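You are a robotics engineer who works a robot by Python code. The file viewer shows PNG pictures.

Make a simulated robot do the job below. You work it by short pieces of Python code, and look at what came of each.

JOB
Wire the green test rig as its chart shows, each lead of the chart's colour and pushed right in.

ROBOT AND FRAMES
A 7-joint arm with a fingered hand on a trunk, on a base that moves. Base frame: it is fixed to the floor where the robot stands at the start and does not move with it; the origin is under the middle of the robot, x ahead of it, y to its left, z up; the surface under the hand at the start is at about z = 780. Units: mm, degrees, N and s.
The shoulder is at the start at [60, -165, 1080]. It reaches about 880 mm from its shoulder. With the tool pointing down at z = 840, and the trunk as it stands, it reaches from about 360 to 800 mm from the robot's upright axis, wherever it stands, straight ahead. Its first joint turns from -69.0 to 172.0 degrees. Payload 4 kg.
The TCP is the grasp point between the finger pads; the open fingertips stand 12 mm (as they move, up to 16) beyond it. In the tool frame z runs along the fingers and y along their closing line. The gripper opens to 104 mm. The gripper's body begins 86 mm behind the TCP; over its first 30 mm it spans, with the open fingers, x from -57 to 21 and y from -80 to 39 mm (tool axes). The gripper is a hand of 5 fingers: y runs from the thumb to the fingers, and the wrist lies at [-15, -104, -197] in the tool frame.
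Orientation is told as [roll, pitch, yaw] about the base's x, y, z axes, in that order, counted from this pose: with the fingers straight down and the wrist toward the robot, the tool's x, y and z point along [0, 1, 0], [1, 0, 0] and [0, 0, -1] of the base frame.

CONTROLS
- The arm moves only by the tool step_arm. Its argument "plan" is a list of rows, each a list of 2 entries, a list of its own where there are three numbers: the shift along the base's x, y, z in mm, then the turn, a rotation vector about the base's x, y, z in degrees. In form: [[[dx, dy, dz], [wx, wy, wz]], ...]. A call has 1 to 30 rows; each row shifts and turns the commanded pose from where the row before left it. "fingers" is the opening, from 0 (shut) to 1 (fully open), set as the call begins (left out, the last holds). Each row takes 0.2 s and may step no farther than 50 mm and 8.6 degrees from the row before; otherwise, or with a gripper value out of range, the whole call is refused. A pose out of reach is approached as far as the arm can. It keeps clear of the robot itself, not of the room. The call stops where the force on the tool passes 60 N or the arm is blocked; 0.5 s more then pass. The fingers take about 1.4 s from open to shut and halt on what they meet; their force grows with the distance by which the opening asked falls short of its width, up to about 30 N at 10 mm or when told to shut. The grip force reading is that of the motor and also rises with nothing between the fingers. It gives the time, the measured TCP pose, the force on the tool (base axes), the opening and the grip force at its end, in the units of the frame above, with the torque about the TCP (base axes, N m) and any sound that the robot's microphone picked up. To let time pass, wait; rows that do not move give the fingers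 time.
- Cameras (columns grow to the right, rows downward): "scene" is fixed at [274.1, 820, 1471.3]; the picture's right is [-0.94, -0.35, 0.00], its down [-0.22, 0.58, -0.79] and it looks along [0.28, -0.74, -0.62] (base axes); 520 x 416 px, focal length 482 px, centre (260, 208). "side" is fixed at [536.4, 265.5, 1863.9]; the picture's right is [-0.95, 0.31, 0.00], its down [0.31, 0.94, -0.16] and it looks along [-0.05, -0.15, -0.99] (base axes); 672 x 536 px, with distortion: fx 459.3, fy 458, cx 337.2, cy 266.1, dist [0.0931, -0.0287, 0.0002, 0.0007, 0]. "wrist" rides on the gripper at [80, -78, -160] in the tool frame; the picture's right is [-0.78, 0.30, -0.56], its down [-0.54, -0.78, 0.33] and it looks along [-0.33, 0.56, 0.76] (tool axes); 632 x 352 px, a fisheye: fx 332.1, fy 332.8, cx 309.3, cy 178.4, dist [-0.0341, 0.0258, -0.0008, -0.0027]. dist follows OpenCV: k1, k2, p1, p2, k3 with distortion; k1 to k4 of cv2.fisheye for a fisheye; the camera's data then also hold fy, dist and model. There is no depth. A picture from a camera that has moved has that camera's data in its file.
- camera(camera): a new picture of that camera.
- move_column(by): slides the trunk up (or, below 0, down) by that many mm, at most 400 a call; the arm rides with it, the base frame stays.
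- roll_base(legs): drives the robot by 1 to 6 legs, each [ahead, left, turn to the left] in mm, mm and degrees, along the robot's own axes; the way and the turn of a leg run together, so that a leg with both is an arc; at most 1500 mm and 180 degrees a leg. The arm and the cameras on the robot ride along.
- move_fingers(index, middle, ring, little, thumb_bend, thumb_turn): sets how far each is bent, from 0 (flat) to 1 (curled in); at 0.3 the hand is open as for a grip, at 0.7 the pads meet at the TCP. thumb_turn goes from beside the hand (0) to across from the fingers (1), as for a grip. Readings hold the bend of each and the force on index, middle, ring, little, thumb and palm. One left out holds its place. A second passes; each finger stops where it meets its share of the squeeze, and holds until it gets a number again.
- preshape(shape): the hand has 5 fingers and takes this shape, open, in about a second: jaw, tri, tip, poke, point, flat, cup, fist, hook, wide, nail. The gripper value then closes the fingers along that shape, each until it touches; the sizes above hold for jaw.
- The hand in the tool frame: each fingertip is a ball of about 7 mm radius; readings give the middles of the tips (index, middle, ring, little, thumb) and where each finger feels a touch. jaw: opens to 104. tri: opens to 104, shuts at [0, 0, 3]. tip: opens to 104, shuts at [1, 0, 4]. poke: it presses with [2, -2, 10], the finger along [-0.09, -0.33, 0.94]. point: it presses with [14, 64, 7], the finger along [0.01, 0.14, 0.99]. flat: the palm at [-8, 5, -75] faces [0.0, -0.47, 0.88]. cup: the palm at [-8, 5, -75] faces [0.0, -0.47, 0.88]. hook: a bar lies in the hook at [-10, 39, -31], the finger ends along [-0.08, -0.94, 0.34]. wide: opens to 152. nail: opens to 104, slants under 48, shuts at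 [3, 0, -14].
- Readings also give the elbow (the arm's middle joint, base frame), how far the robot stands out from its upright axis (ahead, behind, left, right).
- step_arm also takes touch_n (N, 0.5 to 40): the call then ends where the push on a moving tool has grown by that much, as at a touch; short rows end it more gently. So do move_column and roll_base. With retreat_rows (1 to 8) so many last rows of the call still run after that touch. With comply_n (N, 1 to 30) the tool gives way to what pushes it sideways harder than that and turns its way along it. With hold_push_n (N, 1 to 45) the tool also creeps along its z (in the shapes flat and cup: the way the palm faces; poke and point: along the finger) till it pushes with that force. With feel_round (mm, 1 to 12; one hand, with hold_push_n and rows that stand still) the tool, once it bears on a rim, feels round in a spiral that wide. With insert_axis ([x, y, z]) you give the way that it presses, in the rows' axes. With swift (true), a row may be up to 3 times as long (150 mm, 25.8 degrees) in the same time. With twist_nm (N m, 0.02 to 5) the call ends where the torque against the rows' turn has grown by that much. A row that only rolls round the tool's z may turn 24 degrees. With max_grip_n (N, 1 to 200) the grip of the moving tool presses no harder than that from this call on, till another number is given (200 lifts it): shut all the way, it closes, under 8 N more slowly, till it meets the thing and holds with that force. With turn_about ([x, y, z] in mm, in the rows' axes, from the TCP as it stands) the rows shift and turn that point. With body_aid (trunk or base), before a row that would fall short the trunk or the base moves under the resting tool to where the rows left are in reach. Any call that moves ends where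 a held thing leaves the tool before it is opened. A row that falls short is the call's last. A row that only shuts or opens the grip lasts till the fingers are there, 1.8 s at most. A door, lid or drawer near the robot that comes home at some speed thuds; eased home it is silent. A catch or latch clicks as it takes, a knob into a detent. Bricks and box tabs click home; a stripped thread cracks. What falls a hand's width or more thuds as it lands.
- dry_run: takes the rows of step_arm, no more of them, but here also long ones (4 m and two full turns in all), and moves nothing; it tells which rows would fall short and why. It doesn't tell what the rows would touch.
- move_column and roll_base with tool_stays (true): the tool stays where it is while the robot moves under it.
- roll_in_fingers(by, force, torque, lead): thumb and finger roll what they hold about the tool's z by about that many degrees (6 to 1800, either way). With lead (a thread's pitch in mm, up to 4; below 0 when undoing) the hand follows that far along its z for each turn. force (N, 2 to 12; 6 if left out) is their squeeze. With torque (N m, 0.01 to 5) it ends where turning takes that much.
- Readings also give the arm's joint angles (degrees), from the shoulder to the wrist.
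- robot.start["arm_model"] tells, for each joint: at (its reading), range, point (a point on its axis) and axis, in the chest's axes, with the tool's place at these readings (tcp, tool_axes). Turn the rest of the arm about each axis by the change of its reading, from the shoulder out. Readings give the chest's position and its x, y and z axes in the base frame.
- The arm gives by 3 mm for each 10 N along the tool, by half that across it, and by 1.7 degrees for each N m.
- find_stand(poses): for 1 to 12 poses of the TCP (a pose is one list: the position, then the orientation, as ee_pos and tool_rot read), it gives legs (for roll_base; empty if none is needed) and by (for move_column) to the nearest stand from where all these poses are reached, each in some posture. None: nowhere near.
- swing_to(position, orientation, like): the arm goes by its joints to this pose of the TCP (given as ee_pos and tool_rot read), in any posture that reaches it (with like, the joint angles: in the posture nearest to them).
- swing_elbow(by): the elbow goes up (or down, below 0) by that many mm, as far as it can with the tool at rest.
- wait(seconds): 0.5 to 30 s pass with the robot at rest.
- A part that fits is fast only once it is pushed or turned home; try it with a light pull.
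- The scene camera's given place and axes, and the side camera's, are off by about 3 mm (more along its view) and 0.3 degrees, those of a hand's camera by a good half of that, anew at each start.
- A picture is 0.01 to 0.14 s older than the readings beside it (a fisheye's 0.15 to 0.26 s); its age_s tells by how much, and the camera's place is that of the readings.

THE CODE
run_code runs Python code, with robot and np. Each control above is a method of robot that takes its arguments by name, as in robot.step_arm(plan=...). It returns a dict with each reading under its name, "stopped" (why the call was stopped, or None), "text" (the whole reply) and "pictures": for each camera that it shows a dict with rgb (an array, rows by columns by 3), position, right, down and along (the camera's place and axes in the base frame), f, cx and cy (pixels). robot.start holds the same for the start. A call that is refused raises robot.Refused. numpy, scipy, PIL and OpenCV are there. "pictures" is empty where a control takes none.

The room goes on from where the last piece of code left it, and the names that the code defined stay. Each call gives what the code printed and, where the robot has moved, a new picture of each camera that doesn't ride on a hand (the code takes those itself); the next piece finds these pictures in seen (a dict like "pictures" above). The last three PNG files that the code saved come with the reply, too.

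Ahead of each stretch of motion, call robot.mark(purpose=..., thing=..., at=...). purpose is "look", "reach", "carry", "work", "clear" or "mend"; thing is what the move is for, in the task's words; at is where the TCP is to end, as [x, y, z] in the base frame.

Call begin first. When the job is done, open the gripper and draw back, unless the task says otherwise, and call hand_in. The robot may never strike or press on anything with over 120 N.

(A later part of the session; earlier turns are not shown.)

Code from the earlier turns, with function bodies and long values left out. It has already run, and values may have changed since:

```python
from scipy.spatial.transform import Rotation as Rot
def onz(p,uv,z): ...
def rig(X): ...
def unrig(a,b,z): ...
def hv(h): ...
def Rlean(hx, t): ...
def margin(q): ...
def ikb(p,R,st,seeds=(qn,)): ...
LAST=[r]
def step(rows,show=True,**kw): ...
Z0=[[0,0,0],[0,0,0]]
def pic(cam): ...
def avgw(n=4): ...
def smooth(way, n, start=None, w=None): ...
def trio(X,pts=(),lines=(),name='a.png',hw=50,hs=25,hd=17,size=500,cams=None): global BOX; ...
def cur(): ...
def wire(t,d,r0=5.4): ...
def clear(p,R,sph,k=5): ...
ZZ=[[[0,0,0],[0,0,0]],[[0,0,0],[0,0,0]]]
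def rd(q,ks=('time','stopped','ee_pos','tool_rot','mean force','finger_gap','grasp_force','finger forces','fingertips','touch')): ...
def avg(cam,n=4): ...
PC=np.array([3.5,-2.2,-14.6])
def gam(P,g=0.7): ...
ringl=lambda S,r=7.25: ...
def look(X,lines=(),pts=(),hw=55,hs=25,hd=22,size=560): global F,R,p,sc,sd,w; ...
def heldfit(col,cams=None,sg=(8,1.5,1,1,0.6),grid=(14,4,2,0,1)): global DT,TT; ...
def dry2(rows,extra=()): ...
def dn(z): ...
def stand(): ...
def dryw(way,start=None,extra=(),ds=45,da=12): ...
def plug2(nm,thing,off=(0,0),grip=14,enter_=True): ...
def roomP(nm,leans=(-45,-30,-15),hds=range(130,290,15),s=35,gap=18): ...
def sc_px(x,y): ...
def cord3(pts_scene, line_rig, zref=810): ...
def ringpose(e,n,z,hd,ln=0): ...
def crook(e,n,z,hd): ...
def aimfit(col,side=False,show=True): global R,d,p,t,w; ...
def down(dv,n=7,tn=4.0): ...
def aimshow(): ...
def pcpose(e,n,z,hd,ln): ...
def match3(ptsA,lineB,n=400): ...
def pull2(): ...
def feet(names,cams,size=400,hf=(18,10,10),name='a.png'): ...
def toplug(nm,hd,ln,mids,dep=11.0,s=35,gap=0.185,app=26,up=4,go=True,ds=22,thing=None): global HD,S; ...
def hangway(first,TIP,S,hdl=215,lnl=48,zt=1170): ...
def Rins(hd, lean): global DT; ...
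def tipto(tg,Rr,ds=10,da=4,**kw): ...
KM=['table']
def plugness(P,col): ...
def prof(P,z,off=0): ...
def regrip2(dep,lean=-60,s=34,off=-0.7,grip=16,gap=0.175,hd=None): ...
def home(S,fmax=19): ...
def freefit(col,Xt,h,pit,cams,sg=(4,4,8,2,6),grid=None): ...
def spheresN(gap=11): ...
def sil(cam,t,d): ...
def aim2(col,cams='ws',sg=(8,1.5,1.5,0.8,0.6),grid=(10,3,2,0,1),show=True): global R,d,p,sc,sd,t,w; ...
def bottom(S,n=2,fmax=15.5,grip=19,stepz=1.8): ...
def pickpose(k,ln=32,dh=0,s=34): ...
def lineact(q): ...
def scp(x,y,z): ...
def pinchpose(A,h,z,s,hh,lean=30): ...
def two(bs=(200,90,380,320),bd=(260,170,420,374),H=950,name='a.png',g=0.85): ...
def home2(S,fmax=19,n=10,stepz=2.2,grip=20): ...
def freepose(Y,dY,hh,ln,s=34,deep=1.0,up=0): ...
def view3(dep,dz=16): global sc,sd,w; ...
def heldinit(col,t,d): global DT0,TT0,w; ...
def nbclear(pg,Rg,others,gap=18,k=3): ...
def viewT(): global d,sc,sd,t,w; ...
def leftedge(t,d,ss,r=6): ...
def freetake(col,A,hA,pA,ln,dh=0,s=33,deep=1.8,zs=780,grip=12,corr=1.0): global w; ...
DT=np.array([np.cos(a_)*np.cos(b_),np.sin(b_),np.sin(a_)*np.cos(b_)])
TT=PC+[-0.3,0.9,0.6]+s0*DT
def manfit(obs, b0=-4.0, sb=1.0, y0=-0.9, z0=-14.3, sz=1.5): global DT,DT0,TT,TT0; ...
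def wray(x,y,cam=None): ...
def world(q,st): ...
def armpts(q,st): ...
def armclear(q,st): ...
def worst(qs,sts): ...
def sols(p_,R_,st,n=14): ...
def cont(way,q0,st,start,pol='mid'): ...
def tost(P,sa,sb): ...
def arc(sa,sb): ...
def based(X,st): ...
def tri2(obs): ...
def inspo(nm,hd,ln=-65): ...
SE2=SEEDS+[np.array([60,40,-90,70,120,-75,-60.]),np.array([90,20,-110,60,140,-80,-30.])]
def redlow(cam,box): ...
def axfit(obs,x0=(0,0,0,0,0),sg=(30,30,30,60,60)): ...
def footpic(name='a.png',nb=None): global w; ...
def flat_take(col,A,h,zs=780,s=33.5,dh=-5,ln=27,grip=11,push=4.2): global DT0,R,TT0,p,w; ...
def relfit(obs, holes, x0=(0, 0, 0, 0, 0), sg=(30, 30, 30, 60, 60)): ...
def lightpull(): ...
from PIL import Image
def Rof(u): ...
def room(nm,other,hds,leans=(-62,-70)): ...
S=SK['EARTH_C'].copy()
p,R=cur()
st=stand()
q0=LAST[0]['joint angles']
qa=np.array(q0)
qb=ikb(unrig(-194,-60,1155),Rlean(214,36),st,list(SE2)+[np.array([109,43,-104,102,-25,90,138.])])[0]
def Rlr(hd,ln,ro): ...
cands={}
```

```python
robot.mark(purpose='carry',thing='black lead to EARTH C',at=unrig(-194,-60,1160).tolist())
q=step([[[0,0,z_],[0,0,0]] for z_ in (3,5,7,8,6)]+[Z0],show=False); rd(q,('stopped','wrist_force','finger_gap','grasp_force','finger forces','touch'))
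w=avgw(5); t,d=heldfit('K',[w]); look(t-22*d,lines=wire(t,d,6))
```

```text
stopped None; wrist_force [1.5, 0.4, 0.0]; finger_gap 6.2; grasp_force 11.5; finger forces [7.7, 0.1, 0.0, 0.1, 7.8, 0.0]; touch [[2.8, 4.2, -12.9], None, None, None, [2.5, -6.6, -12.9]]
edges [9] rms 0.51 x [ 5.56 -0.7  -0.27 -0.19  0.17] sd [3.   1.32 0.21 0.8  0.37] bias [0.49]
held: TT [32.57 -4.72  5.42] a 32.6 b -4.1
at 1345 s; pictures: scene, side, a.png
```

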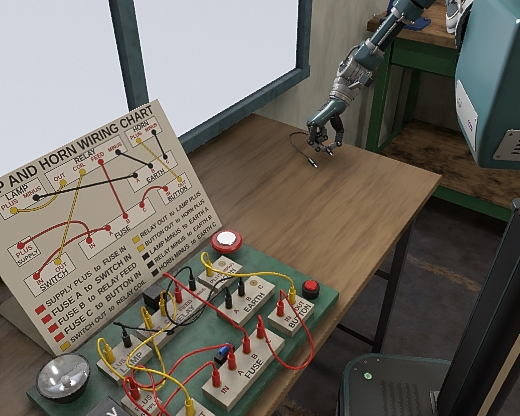

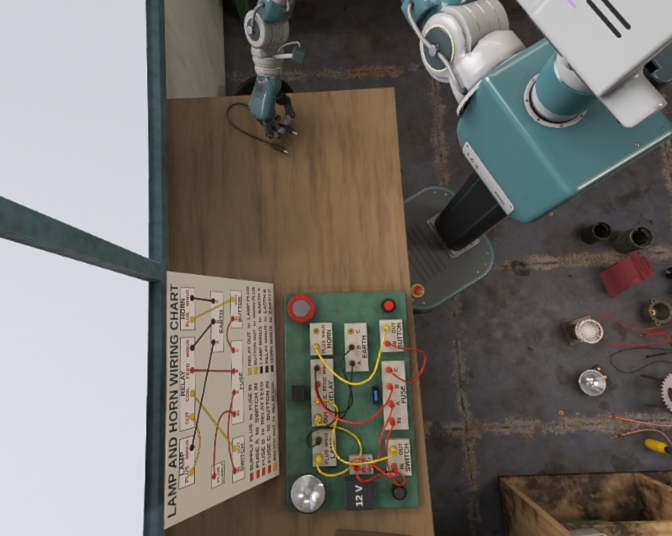

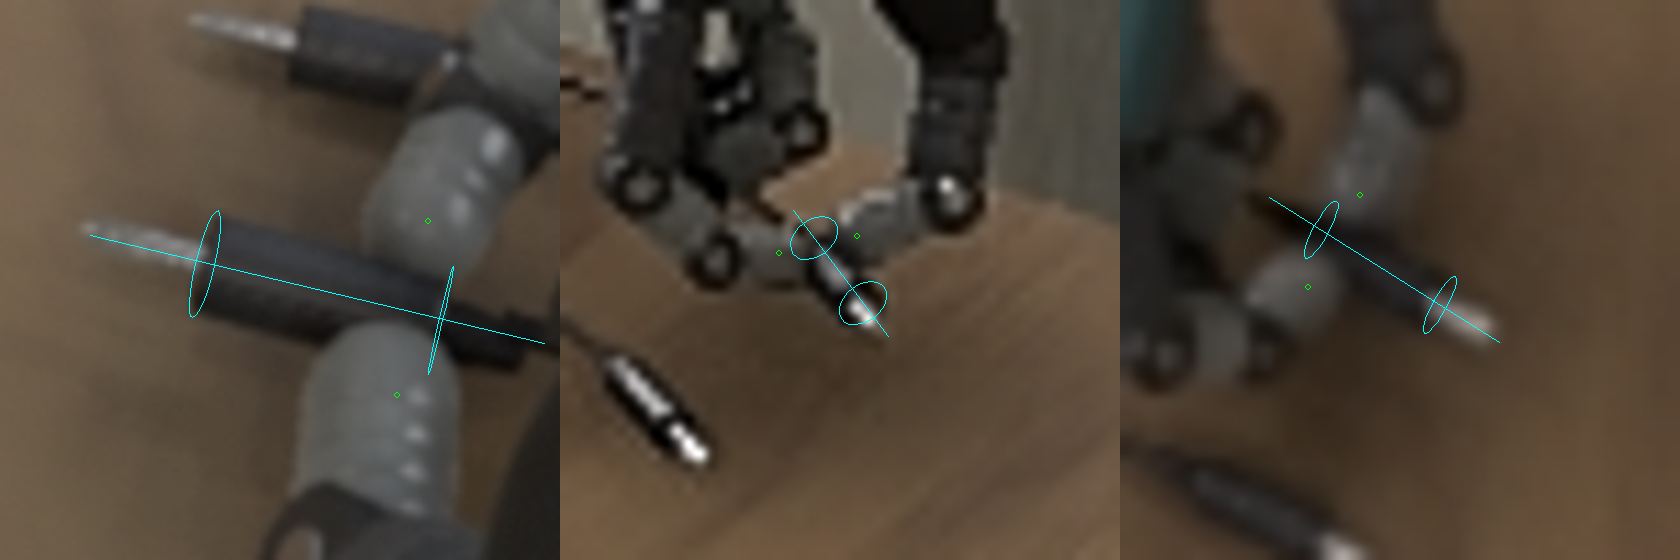

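```python
way=[(unrig(-410,55,955),Rlr(148,35,-13)),(unrig(-285,15,1100),Rlr(190,38,-21)),(unrig(-194,-60,1160),Rlean(214,37))]
rows=smooth(way,26,w=0.9); ok=dry2(rows); print(len(rows),ok)
if ok:
    q=step(rows+ZZ,show=False); rd(q,('stopped','wrist_force','finger_gap','grasp_force','finger forces','touch','joint angles'))
    w=avgw(3); sc=avg('scene',2); sd=avg('side',2); two(bs=(180,0,400,300),bd=(220,140,420,380))
```

```text
26 True
stopped None; wrist_force [0.3, -0.6, -1.2]; finger_gap 5.6; grasp_force 11.1; finger forces [8.8, 0.0, 0.0, 0.0, 8.5, 0.0]; touch [[2.9, 4.4, -11.7], None, None, None, [4.1, -6.5, -12.0]]; joint angles [84.5, 42.1, -69.3, 103.5, -38.6, 99.9, 155.7]
at 1353 s; pictures: scene, side, a.png
```

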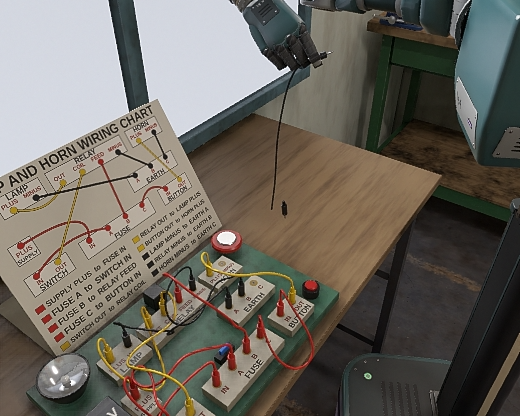

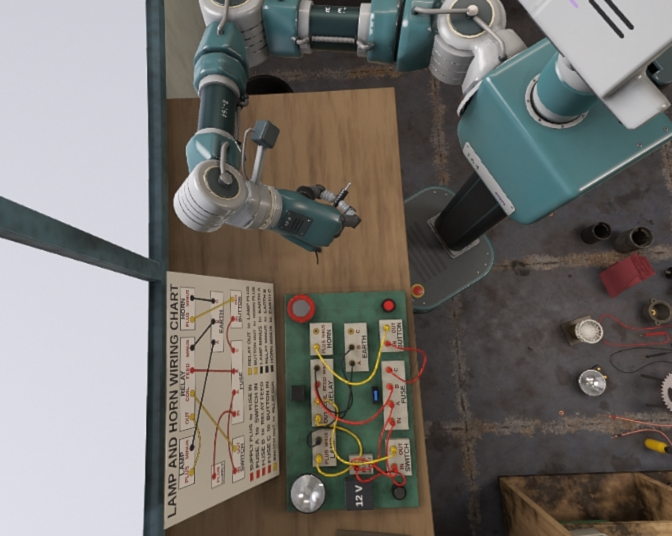

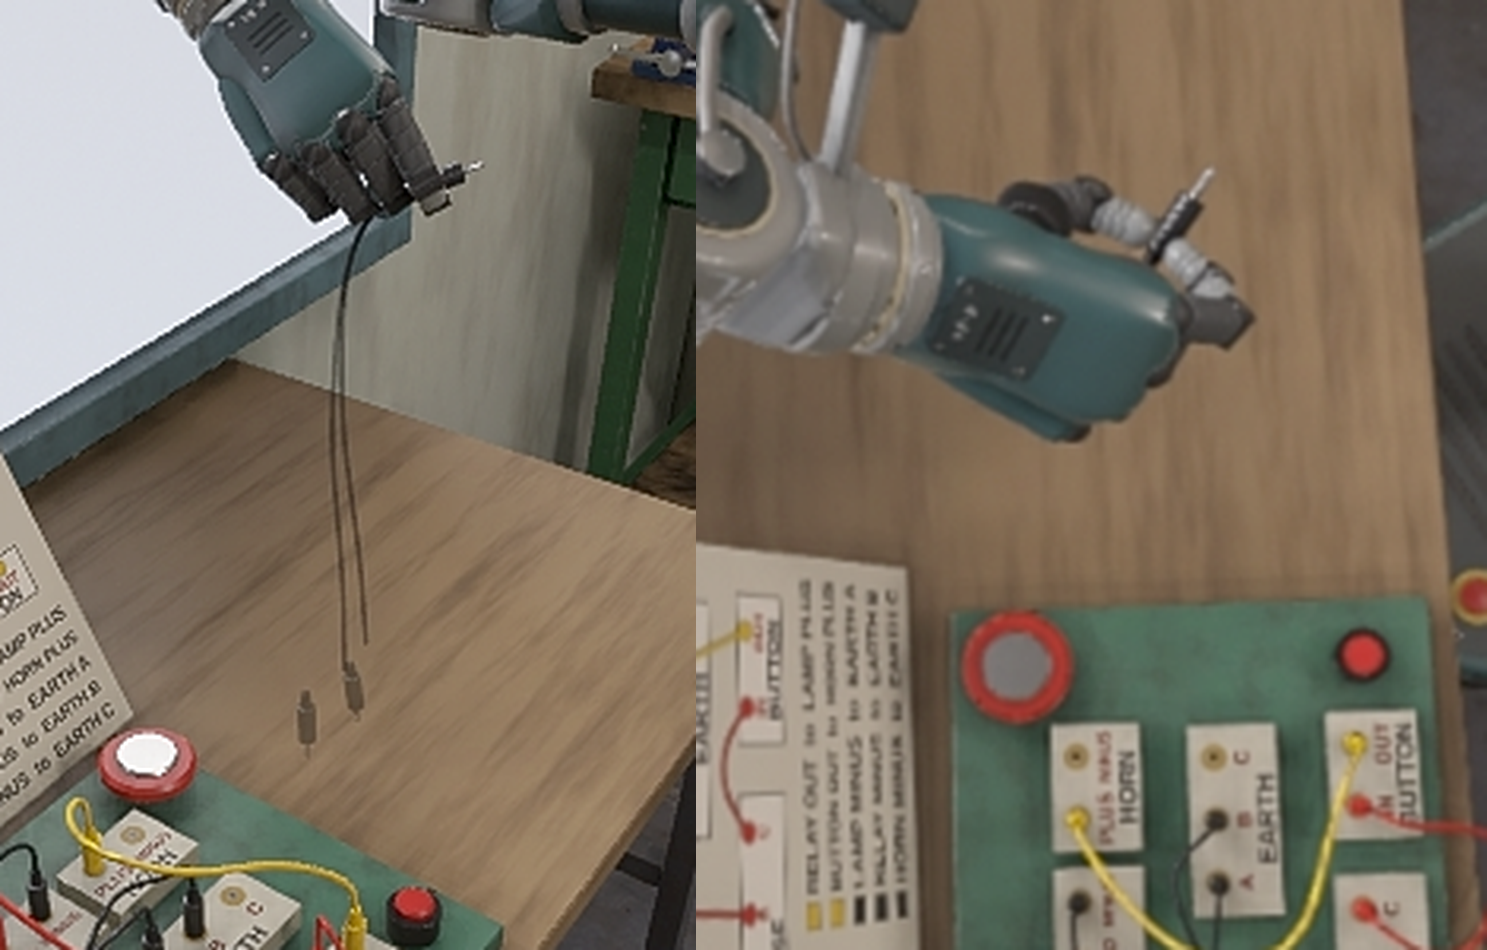

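```python
q=robot.wait(seconds=3); LAST[0]=q
ims=[]
for i in range(4):
    c=pic('scene'); ims.append(Image.fromarray(c['rgb']).crop((240,150,320,260)).resize((400,550),Image.LANCZOS))
I=Image.new('RGB',(1600,550))
for i,im in enumerate(ims): I.paste(im,(400*i,0))
I.save('a.png'); print(q['time'],q['finger_gap'])
```

```text
1358.3 5.9
at 1359 s; pictures: scene, side, a.png
```

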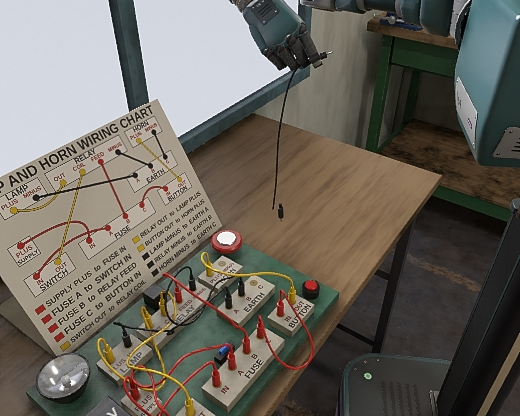

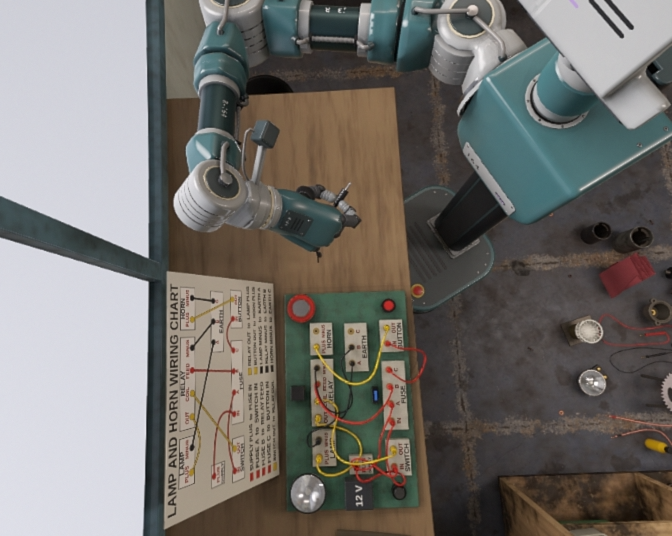

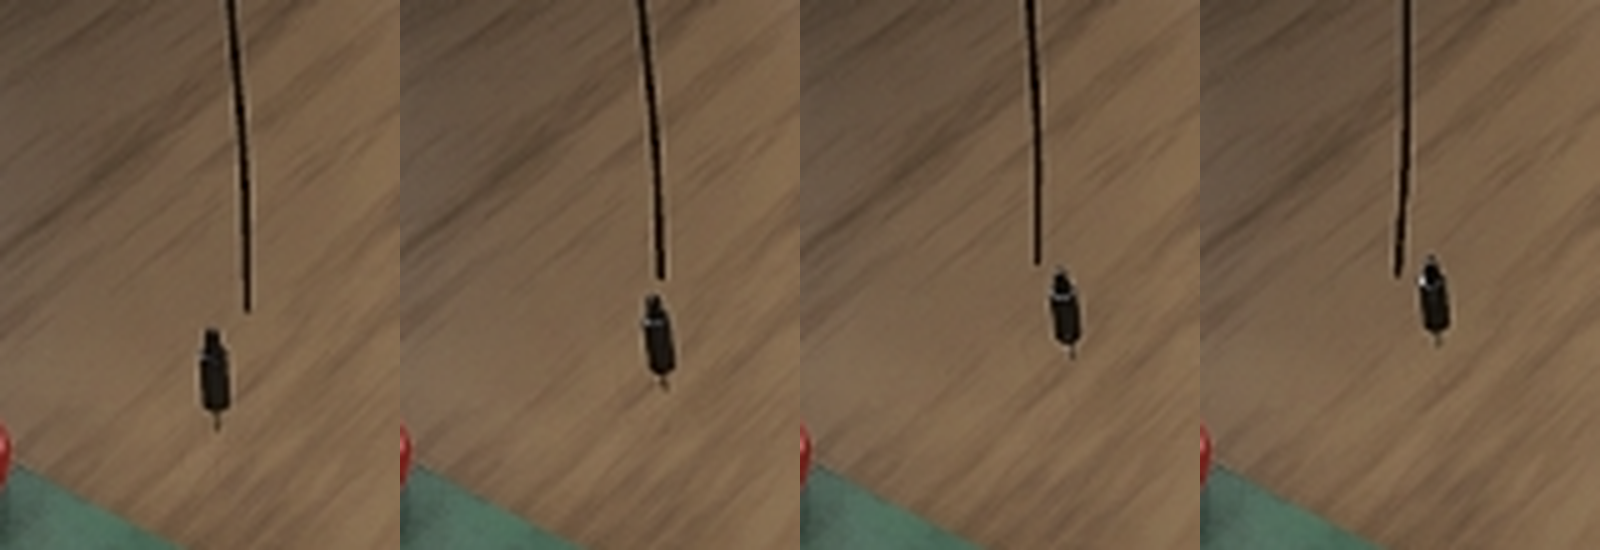

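```python
p,R=cur()
robot.mark(purpose='carry',thing='black lead to EARTH C',at=unrig(-190,-60,1118).tolist())
rows=smooth([(unrig(-190,-60,1118),R)],6)
q=step(rows+ZZ+ZZ,show=False); rd(q,('stopped','wrist_force','finger_gap','touch'))
w=avgw(3); sc=avg('scene',3); sd=avg('side',3); two(bs=(200,30,380,300),bd=(240,160,420,380))
```

```text
stopped None; wrist_force [-0.3, -0.2, -0.7]; finger_gap 5.9; touch [[3.6, 4.0, -11.7], None, None, None, [4.0, -7.0, -11.9]]
at 1364 s; pictures: scene, side, a.png
```

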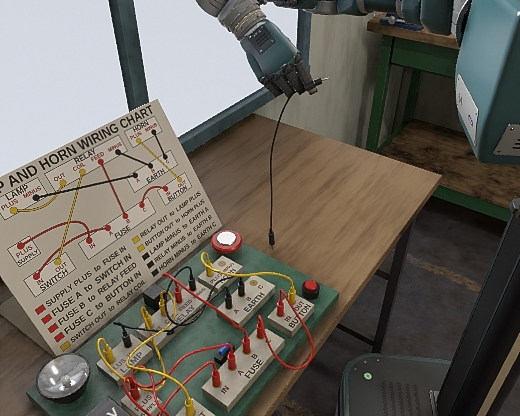

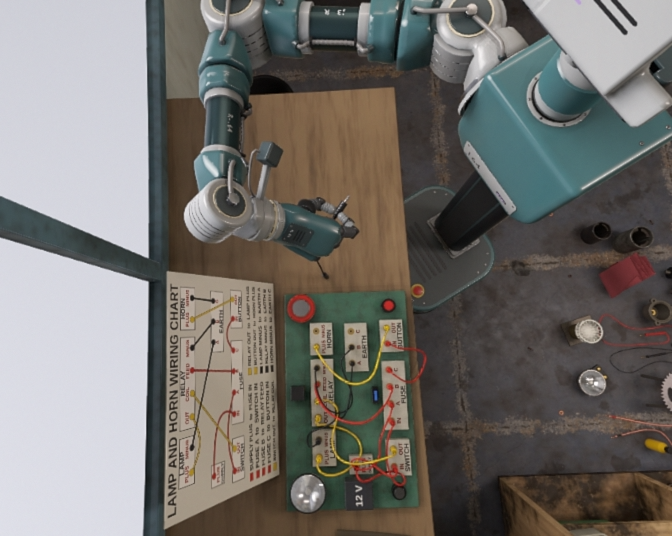

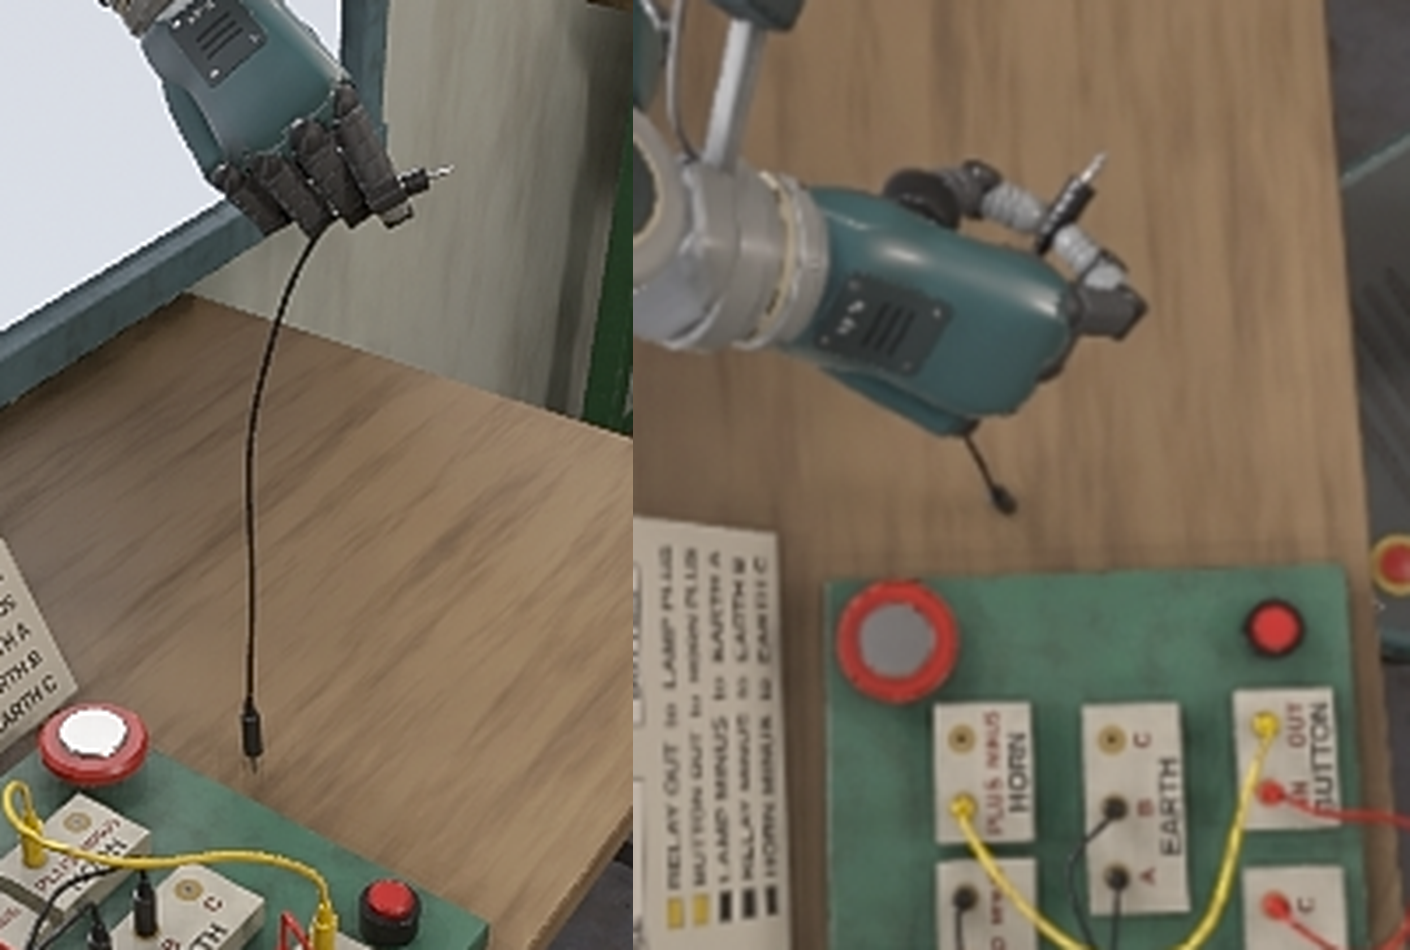

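```python
sc=avg('scene',6); sd=avg('side',6)
X=onz(sc,np.array([[272.6,249.6]]),781)[0]; print(rig(X))
trio(X+[0,0,25],pts=[X],hw=30,hs=22,hd=22,size=600,cams=(gam(sc,0.8),gam(sc,0.8),gam(sd,0.8)))
```

```text
[-122.75  -31.5   781.  ]
at 1364 s; pictures: a.png
```

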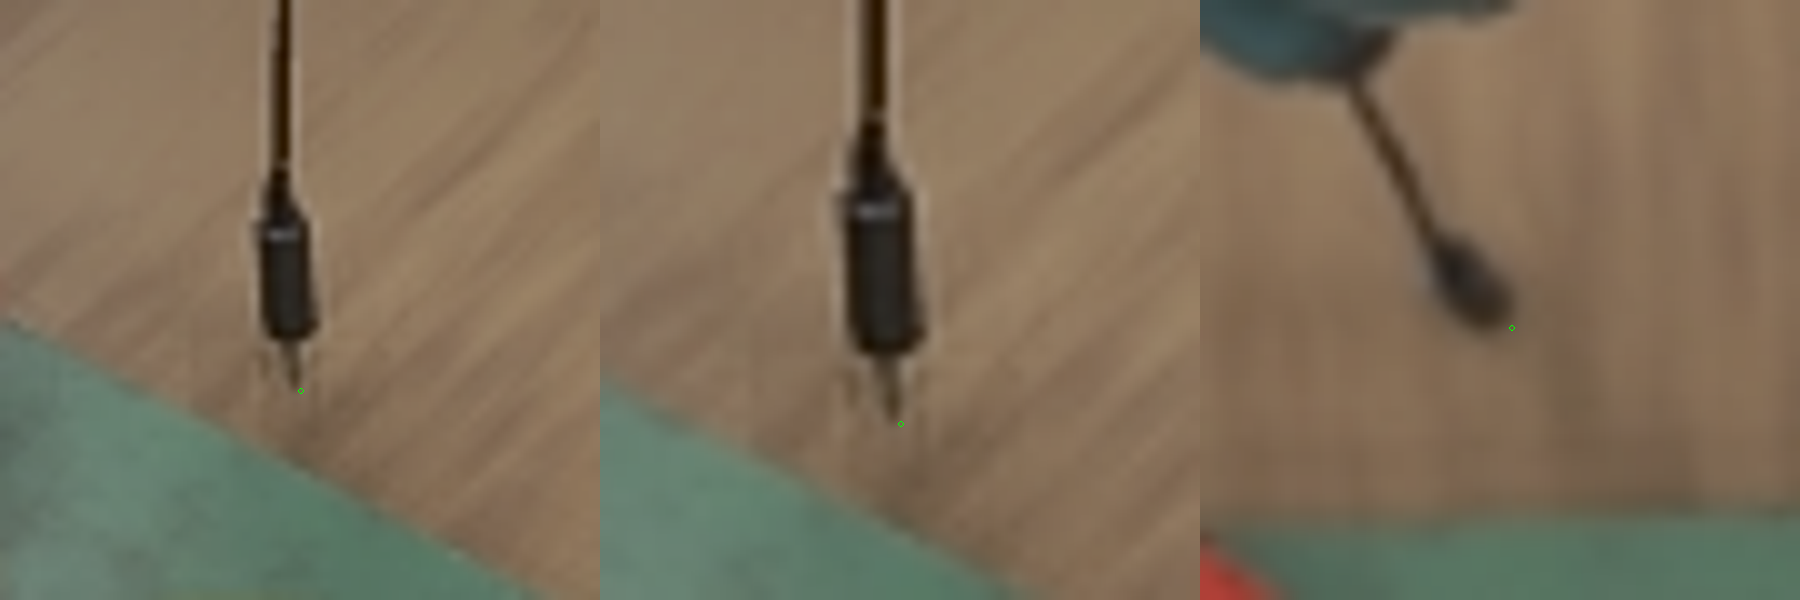

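```python
for z in (781,795,805,815):
    print(z,rig(onz(sc,np.array([[283.0,227.5]]),z)[0]).round(0),rig(onz(sc,np.array([[283.0,235.5]]),z)[0]).round(0),rig(onz(sc,np.array([[287.5,219.0]]),z)[0]).round(0))
p,R=cur(); print(rig(p+R@PC),rig(p+R@(TT-53*DT)))
```

```text
781 [-194.   -8.  781.] [-172.  -24.  781.] [-224.    0.  781.]
795 [-180.  -17.  795.] [-159.  -32.  795.] [-209.   -9.  795.]
805 [-170.  -24.  805.] [-149.  -39.  805.] [-199.  -16.  805.]
815 [-160.  -30.  815.] [-140.  -45.  815.] [-189.  -22.  815.]
[-185.86  -53.54 1130.59] [-171.53  -43.5  1128.09]
at 1364 s; pictures: none, as the robot has not moved
```

```python
rows=smooth([(unrig(-220,-56,1121.5),R)],8)
q=step(rows+ZZ+ZZ,show=False); rd(q,('stopped','finger_gap'))
sc=avg('scene',4); sd=avg('side',4); two(bs=(220,130,360,290),bd=(260,200,400,340),H=800)
```

```text
stopped None; finger_gap 5.9
at 1366 s; pictures: scene, side, a.png
```

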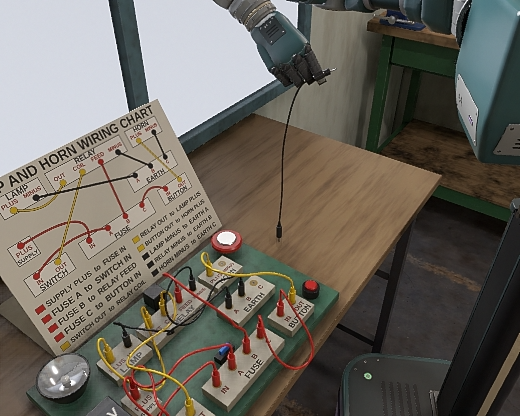

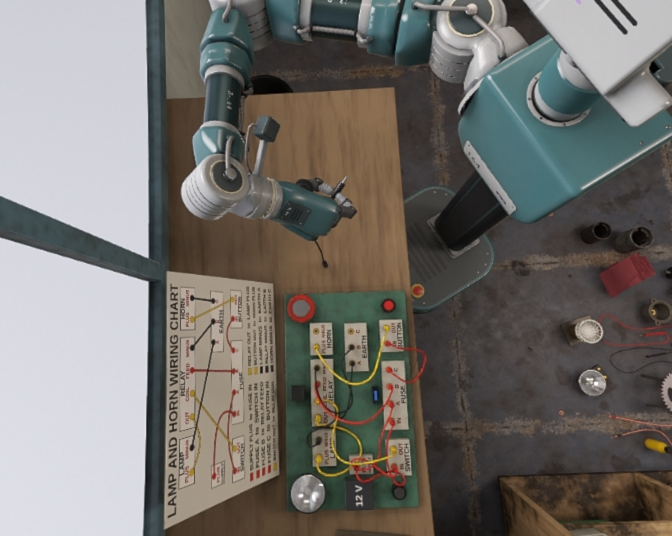

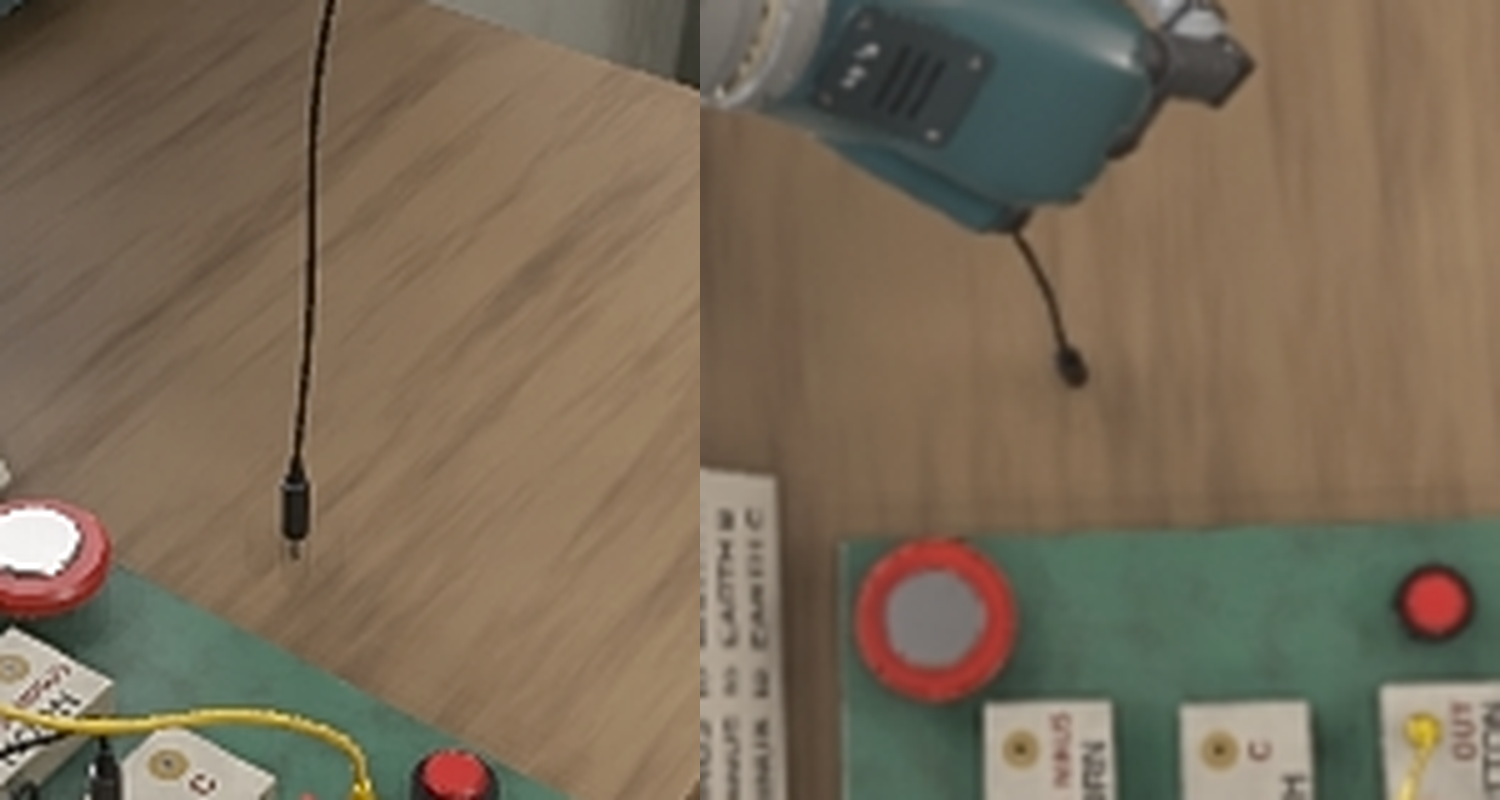

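```python
way=[pcpose(-90,-62,1112,215,22),pcpose(-8,-76,1058,216,-4),pcpose(20,-82,985,218,-34)]
rows=smooth(way,22,w=0.8); ok=dry2(rows); print(len(rows),ok)
qs,em=cont(way+[pcpose(3,-78,866,222,-66)],LAST[0]['joint angles'],stand(),cur(),pol='near'); print(em,qs[-1].round(0),min(margin(x) for x in qs))
if ok:
    robot.mark(purpose='carry',thing='black lead to EARTH C',at=way[-1][0].tolist())
    q=step(rows+ZZ,show=False); rd(q,('stopped','wrist_force','finger_gap','grasp_force','touch','joint angles'))
    w=avgw(3); sc=avg('scene',3); sd=avg('side',3); two(bs=(180,100,360,320),bd=(260,200,420,380))
```

```text
22 True
1.0417809477583604 [  36.   38.  -81.  112. -164.   13.  133.] 0.0
stopped None; wrist_force [0.3, -0.7, 0.2]; finger_gap 5.9; grasp_force 11.2; touch [[2.8, 4.5, -12.1], None, None, None, [3.4, -6.7, -11.7]]; joint angles [69.3, 30.8, -84.3, 118.6, -117.4, 46.2, 144.3]
at 1371 s; pictures: scene, side, a.png
```

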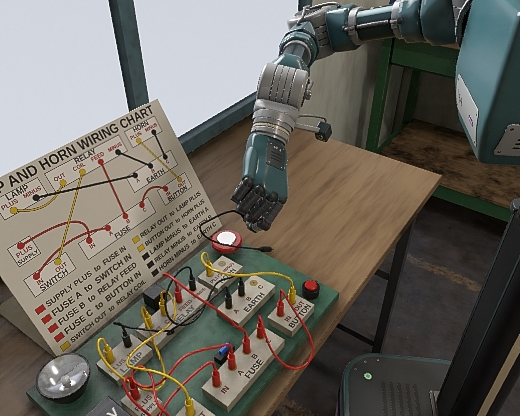

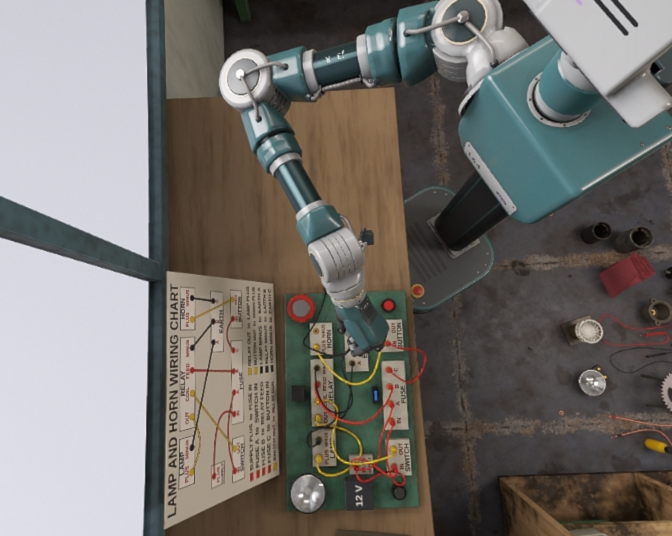

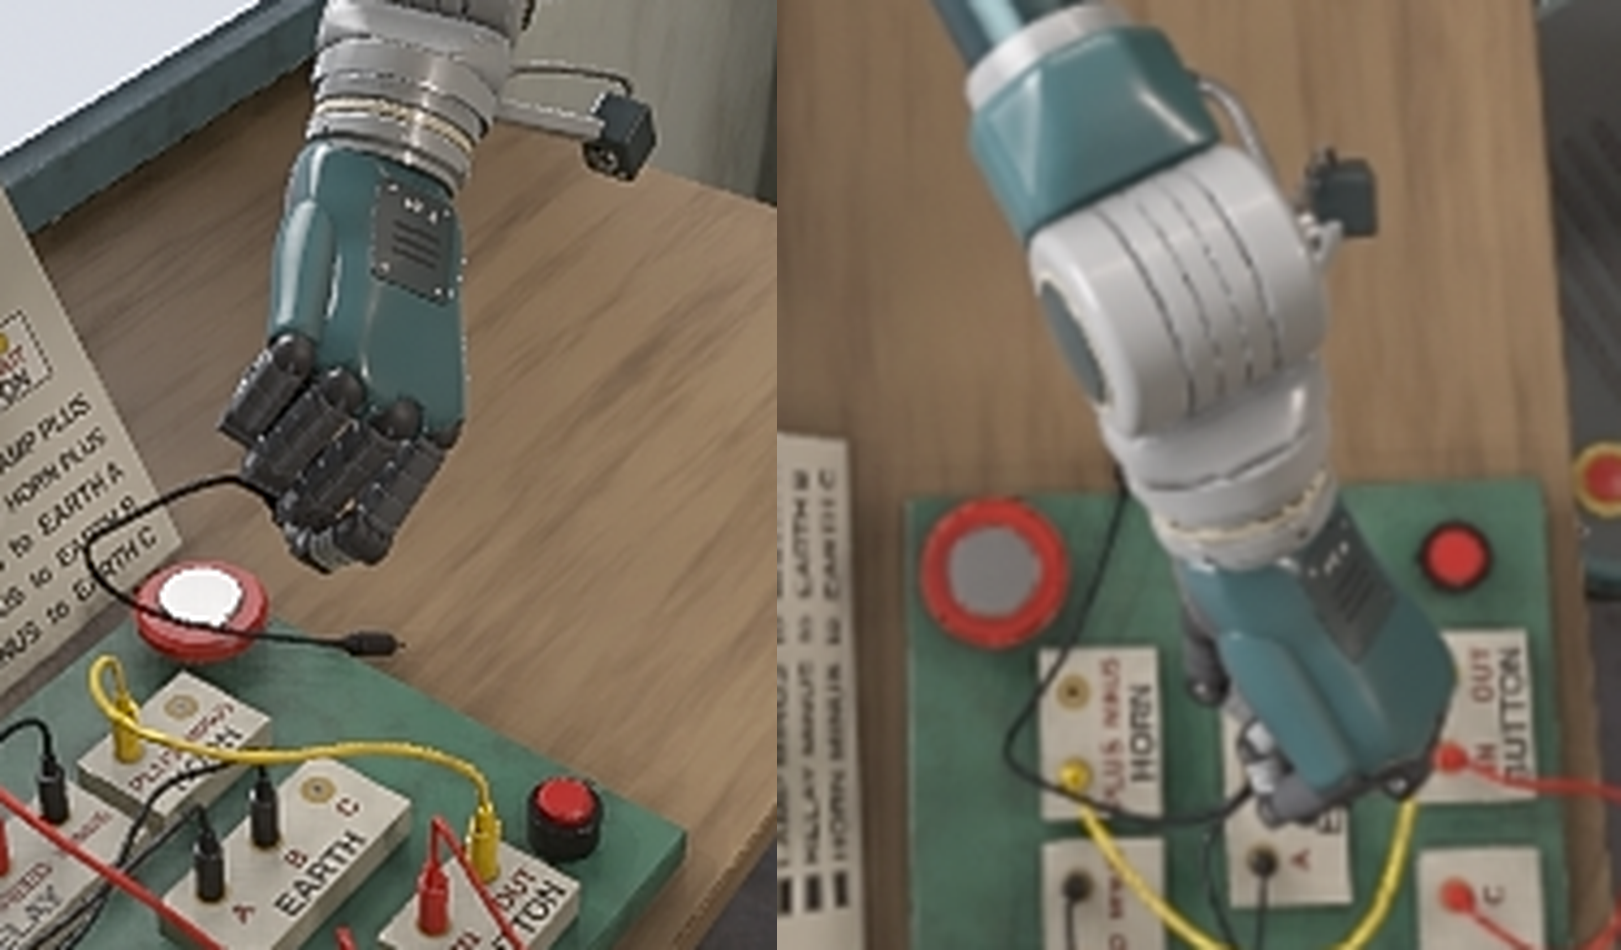

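```python
KM[0]='bright'
w=avgw(8); sc=avg('scene',4); sd=avg('side',4)
t,d=heldfit('K',[w]); 
trio(t-22*d,lines=wire(t,d,6),hw=55,hs=25,hd=22,size=600,cams=(gam(w,0.7),gam(sc,0.7),gam(sd,0.7)))
for hd_ in (222,230):
    Rr=Rins(hd_,-68); pg=S+[0,0,12]-Rr@TT
    way=[(pg+[0,0,45]+8*hv(74),Rlean(hd_-1,-58)),(pg,Rr)]
    for pol in ('mid','near'):
        qs,em=cont(way,LAST[0]['joint angles'],stand(),cur(),pol=pol); print(hd_,pol,round(em,1),qs[-1].round(0),round(min(margin(x) for x in qs)))
    print(dryw(way,extra=dn(30))[0],clear(pg-[0,0,25],Rr,spheresN(6),4))
```

```text
edges [13] rms 0.47 x [-8.38  0.23  0.58  0.42 -0.29] sd [2.8  1.29 0.23 0.79 0.37] bias [0.31]
held: TT [36.81 -4.64 -1.47] a 18.7 b -3.2
222 mid 0.0 [  22.   35.  -64.  111. -135.   15.   95.] 24
222 near 1.6 [  31.   38.  -76.  111. -164.   10.  131.] 0
True [(12.8, 'iP1', 'BUTTON_OUT'), (15.1, 'ttip', 'EARTH'), (16.1, 'itip', 'EARTH_B'), (16.4, 'cam', 'table')]
230 mid 0.0 [  44.   39.  -88.  108. -105.    2.   78.] 25
230 near 0.0 [  45.   39.  -90.  108. -142.    1.  116.] 22
True [(15.1, 'ttip', 'EARTH'), (16.4, 'cam', 'table'), (16.7, 'itip', 'EARTH'), (17.5, 'tIP', 'EARTH')]
at 1371 s; pictures: scene, side, a.png
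```

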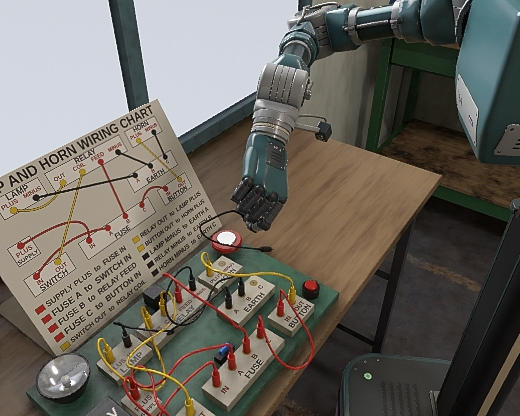

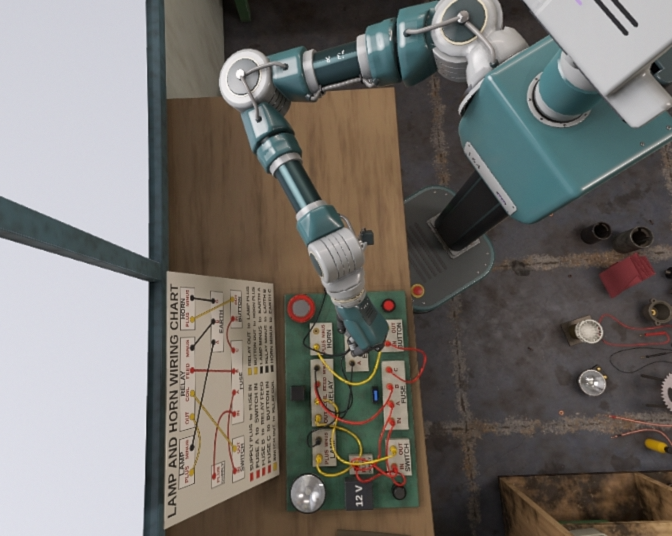

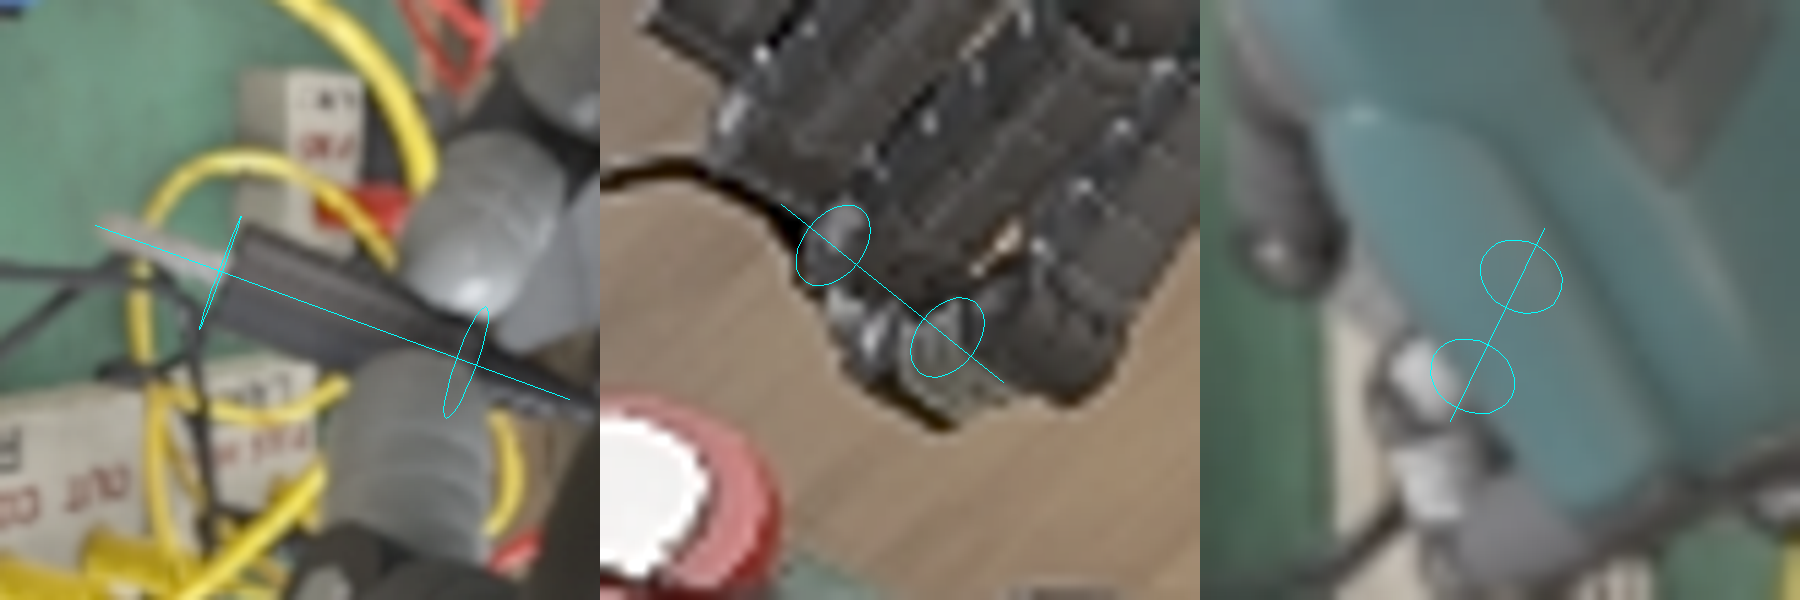

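```python
HD=228; Rr=Rins(HD,-68); pg=S+[0,0,13]-Rr@TT
way=[(pg+[0,0,45]+6*hv(74),Rlean(HD-1,-58)),(pg,Rr)]
rows=smooth(way,12,w=0.8)
if dry2(rows,dn(28)):
    robot.mark(purpose='carry',thing='black lead to EARTH C',at=pg.tolist())
    q=step(rows+ZZ,show=False); rd(q,('stopped','mean force','finger_gap','touch','joint angles'))
    aim2('K','wds',show=False)
    trio(S+[0,0,20],lines=[[t,t-53*d],ringl(S)]+wire(t,d,6)[1:],pts=[S],hw=55,hs=24,hd=18,size=640,cams=(gam(w,0.65),gam(sc,0.65),gam(sd,0.75)))
```

```text
stopped None; mean force [0.13, -0.09, 0.08]; finger_gap 4.9; touch [[3.2, 4.7, -10.7], None, None, None, [2.9, -7.1, -12.6]]; joint angles [40.2, 39.1, -85.0, 110.1, -147.9, 4.5, 118.4]
edges [15, 16, 16] rms 0.47 x [-4.6  -0.39  0.68  1.   -0.63] sd [0.75 0.43 0.15 0.37 0.2 ] bias [ 0.52 -0.35  0.2 ]
held: TT [35.76 -5.39  1.29] a 22.5 b -3.8
ring seen: side 0.7 along -2.2 score 0.16 | tip-S [ 2.03  1.45 13.35] | side as seen 0.8, along by model 2.0 | tilt 1
at 1374 s; pictures: scene, side, a.png
```

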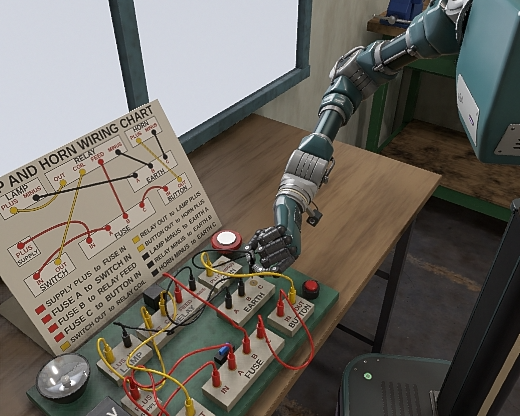

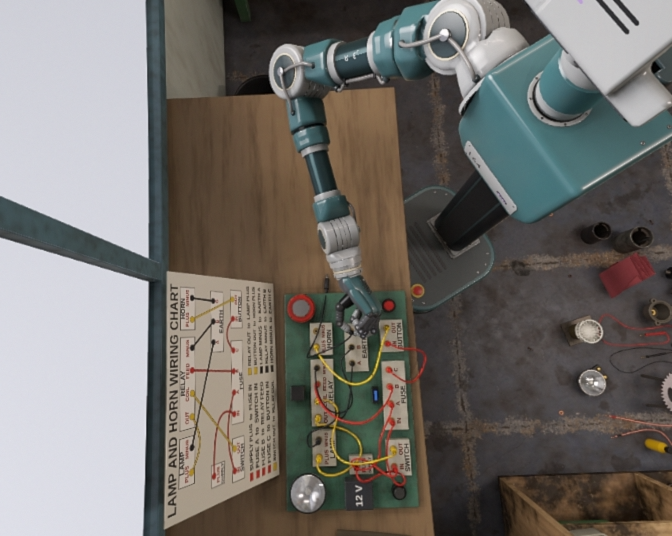

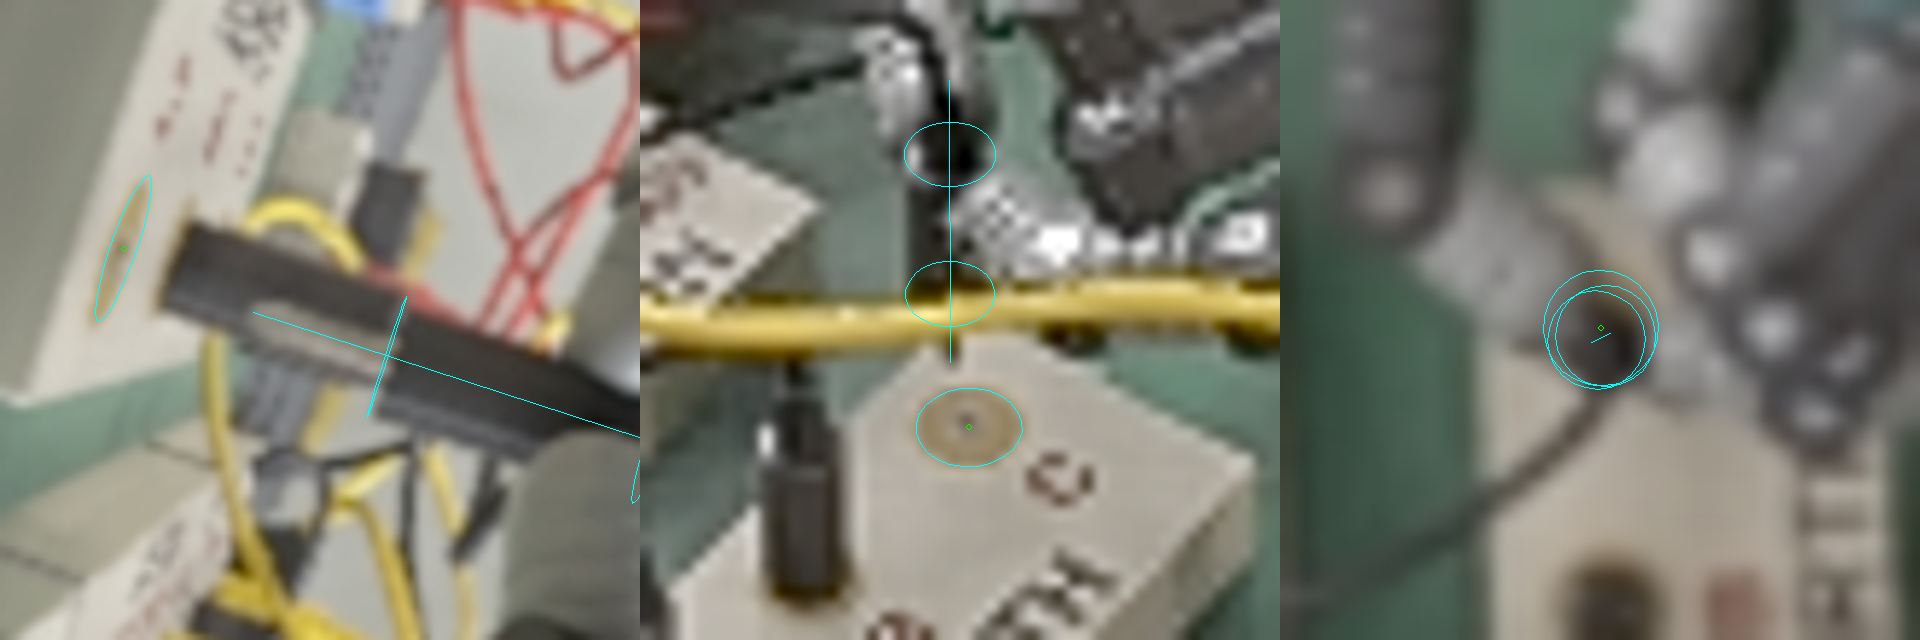

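```python
q=tipto(S+[0,0,4.5],Rins(HD,-67.5),ds=4); rd(q,('stopped','mean force','finger_gap','touch'))
aim2('K','wds',show=False)
trio(S+[0,0,12],lines=[[t,t-53*d],ringl(S)]+wire(t,d,6)[1:],pts=[S],hw=45,hs=18,hd=16,size=640,cams=(gam(w,0.65),gam(sc,0.65),gam(sd,0.75)))
```

```text
stopped None; mean force [-0.08, 0.45, -0.28]; finger_gap 4.3; touch [[4.0, 4.0, -12.0], None, None, None, [3.9, -6.8, -11.3]]
edges [12, 7, 17] rms 0.57 x [-4.83 -1.87  0.66  0.71 -0.7 ] sd [0.84 0.49 0.18 0.49 0.27] bias [ 0.32  0.18 -0.34]
held: TT [35.85 -6.39  0.86] a 22.2 b -5.3
ring seen: side 1.6 along -5.6 score 0.11 | tip-S [ 0.9  -0.34  4.13] | side as seen -0.7, along by model -0.0 | tilt 2
at 1376 s; pictures: scene, side, a.png
```

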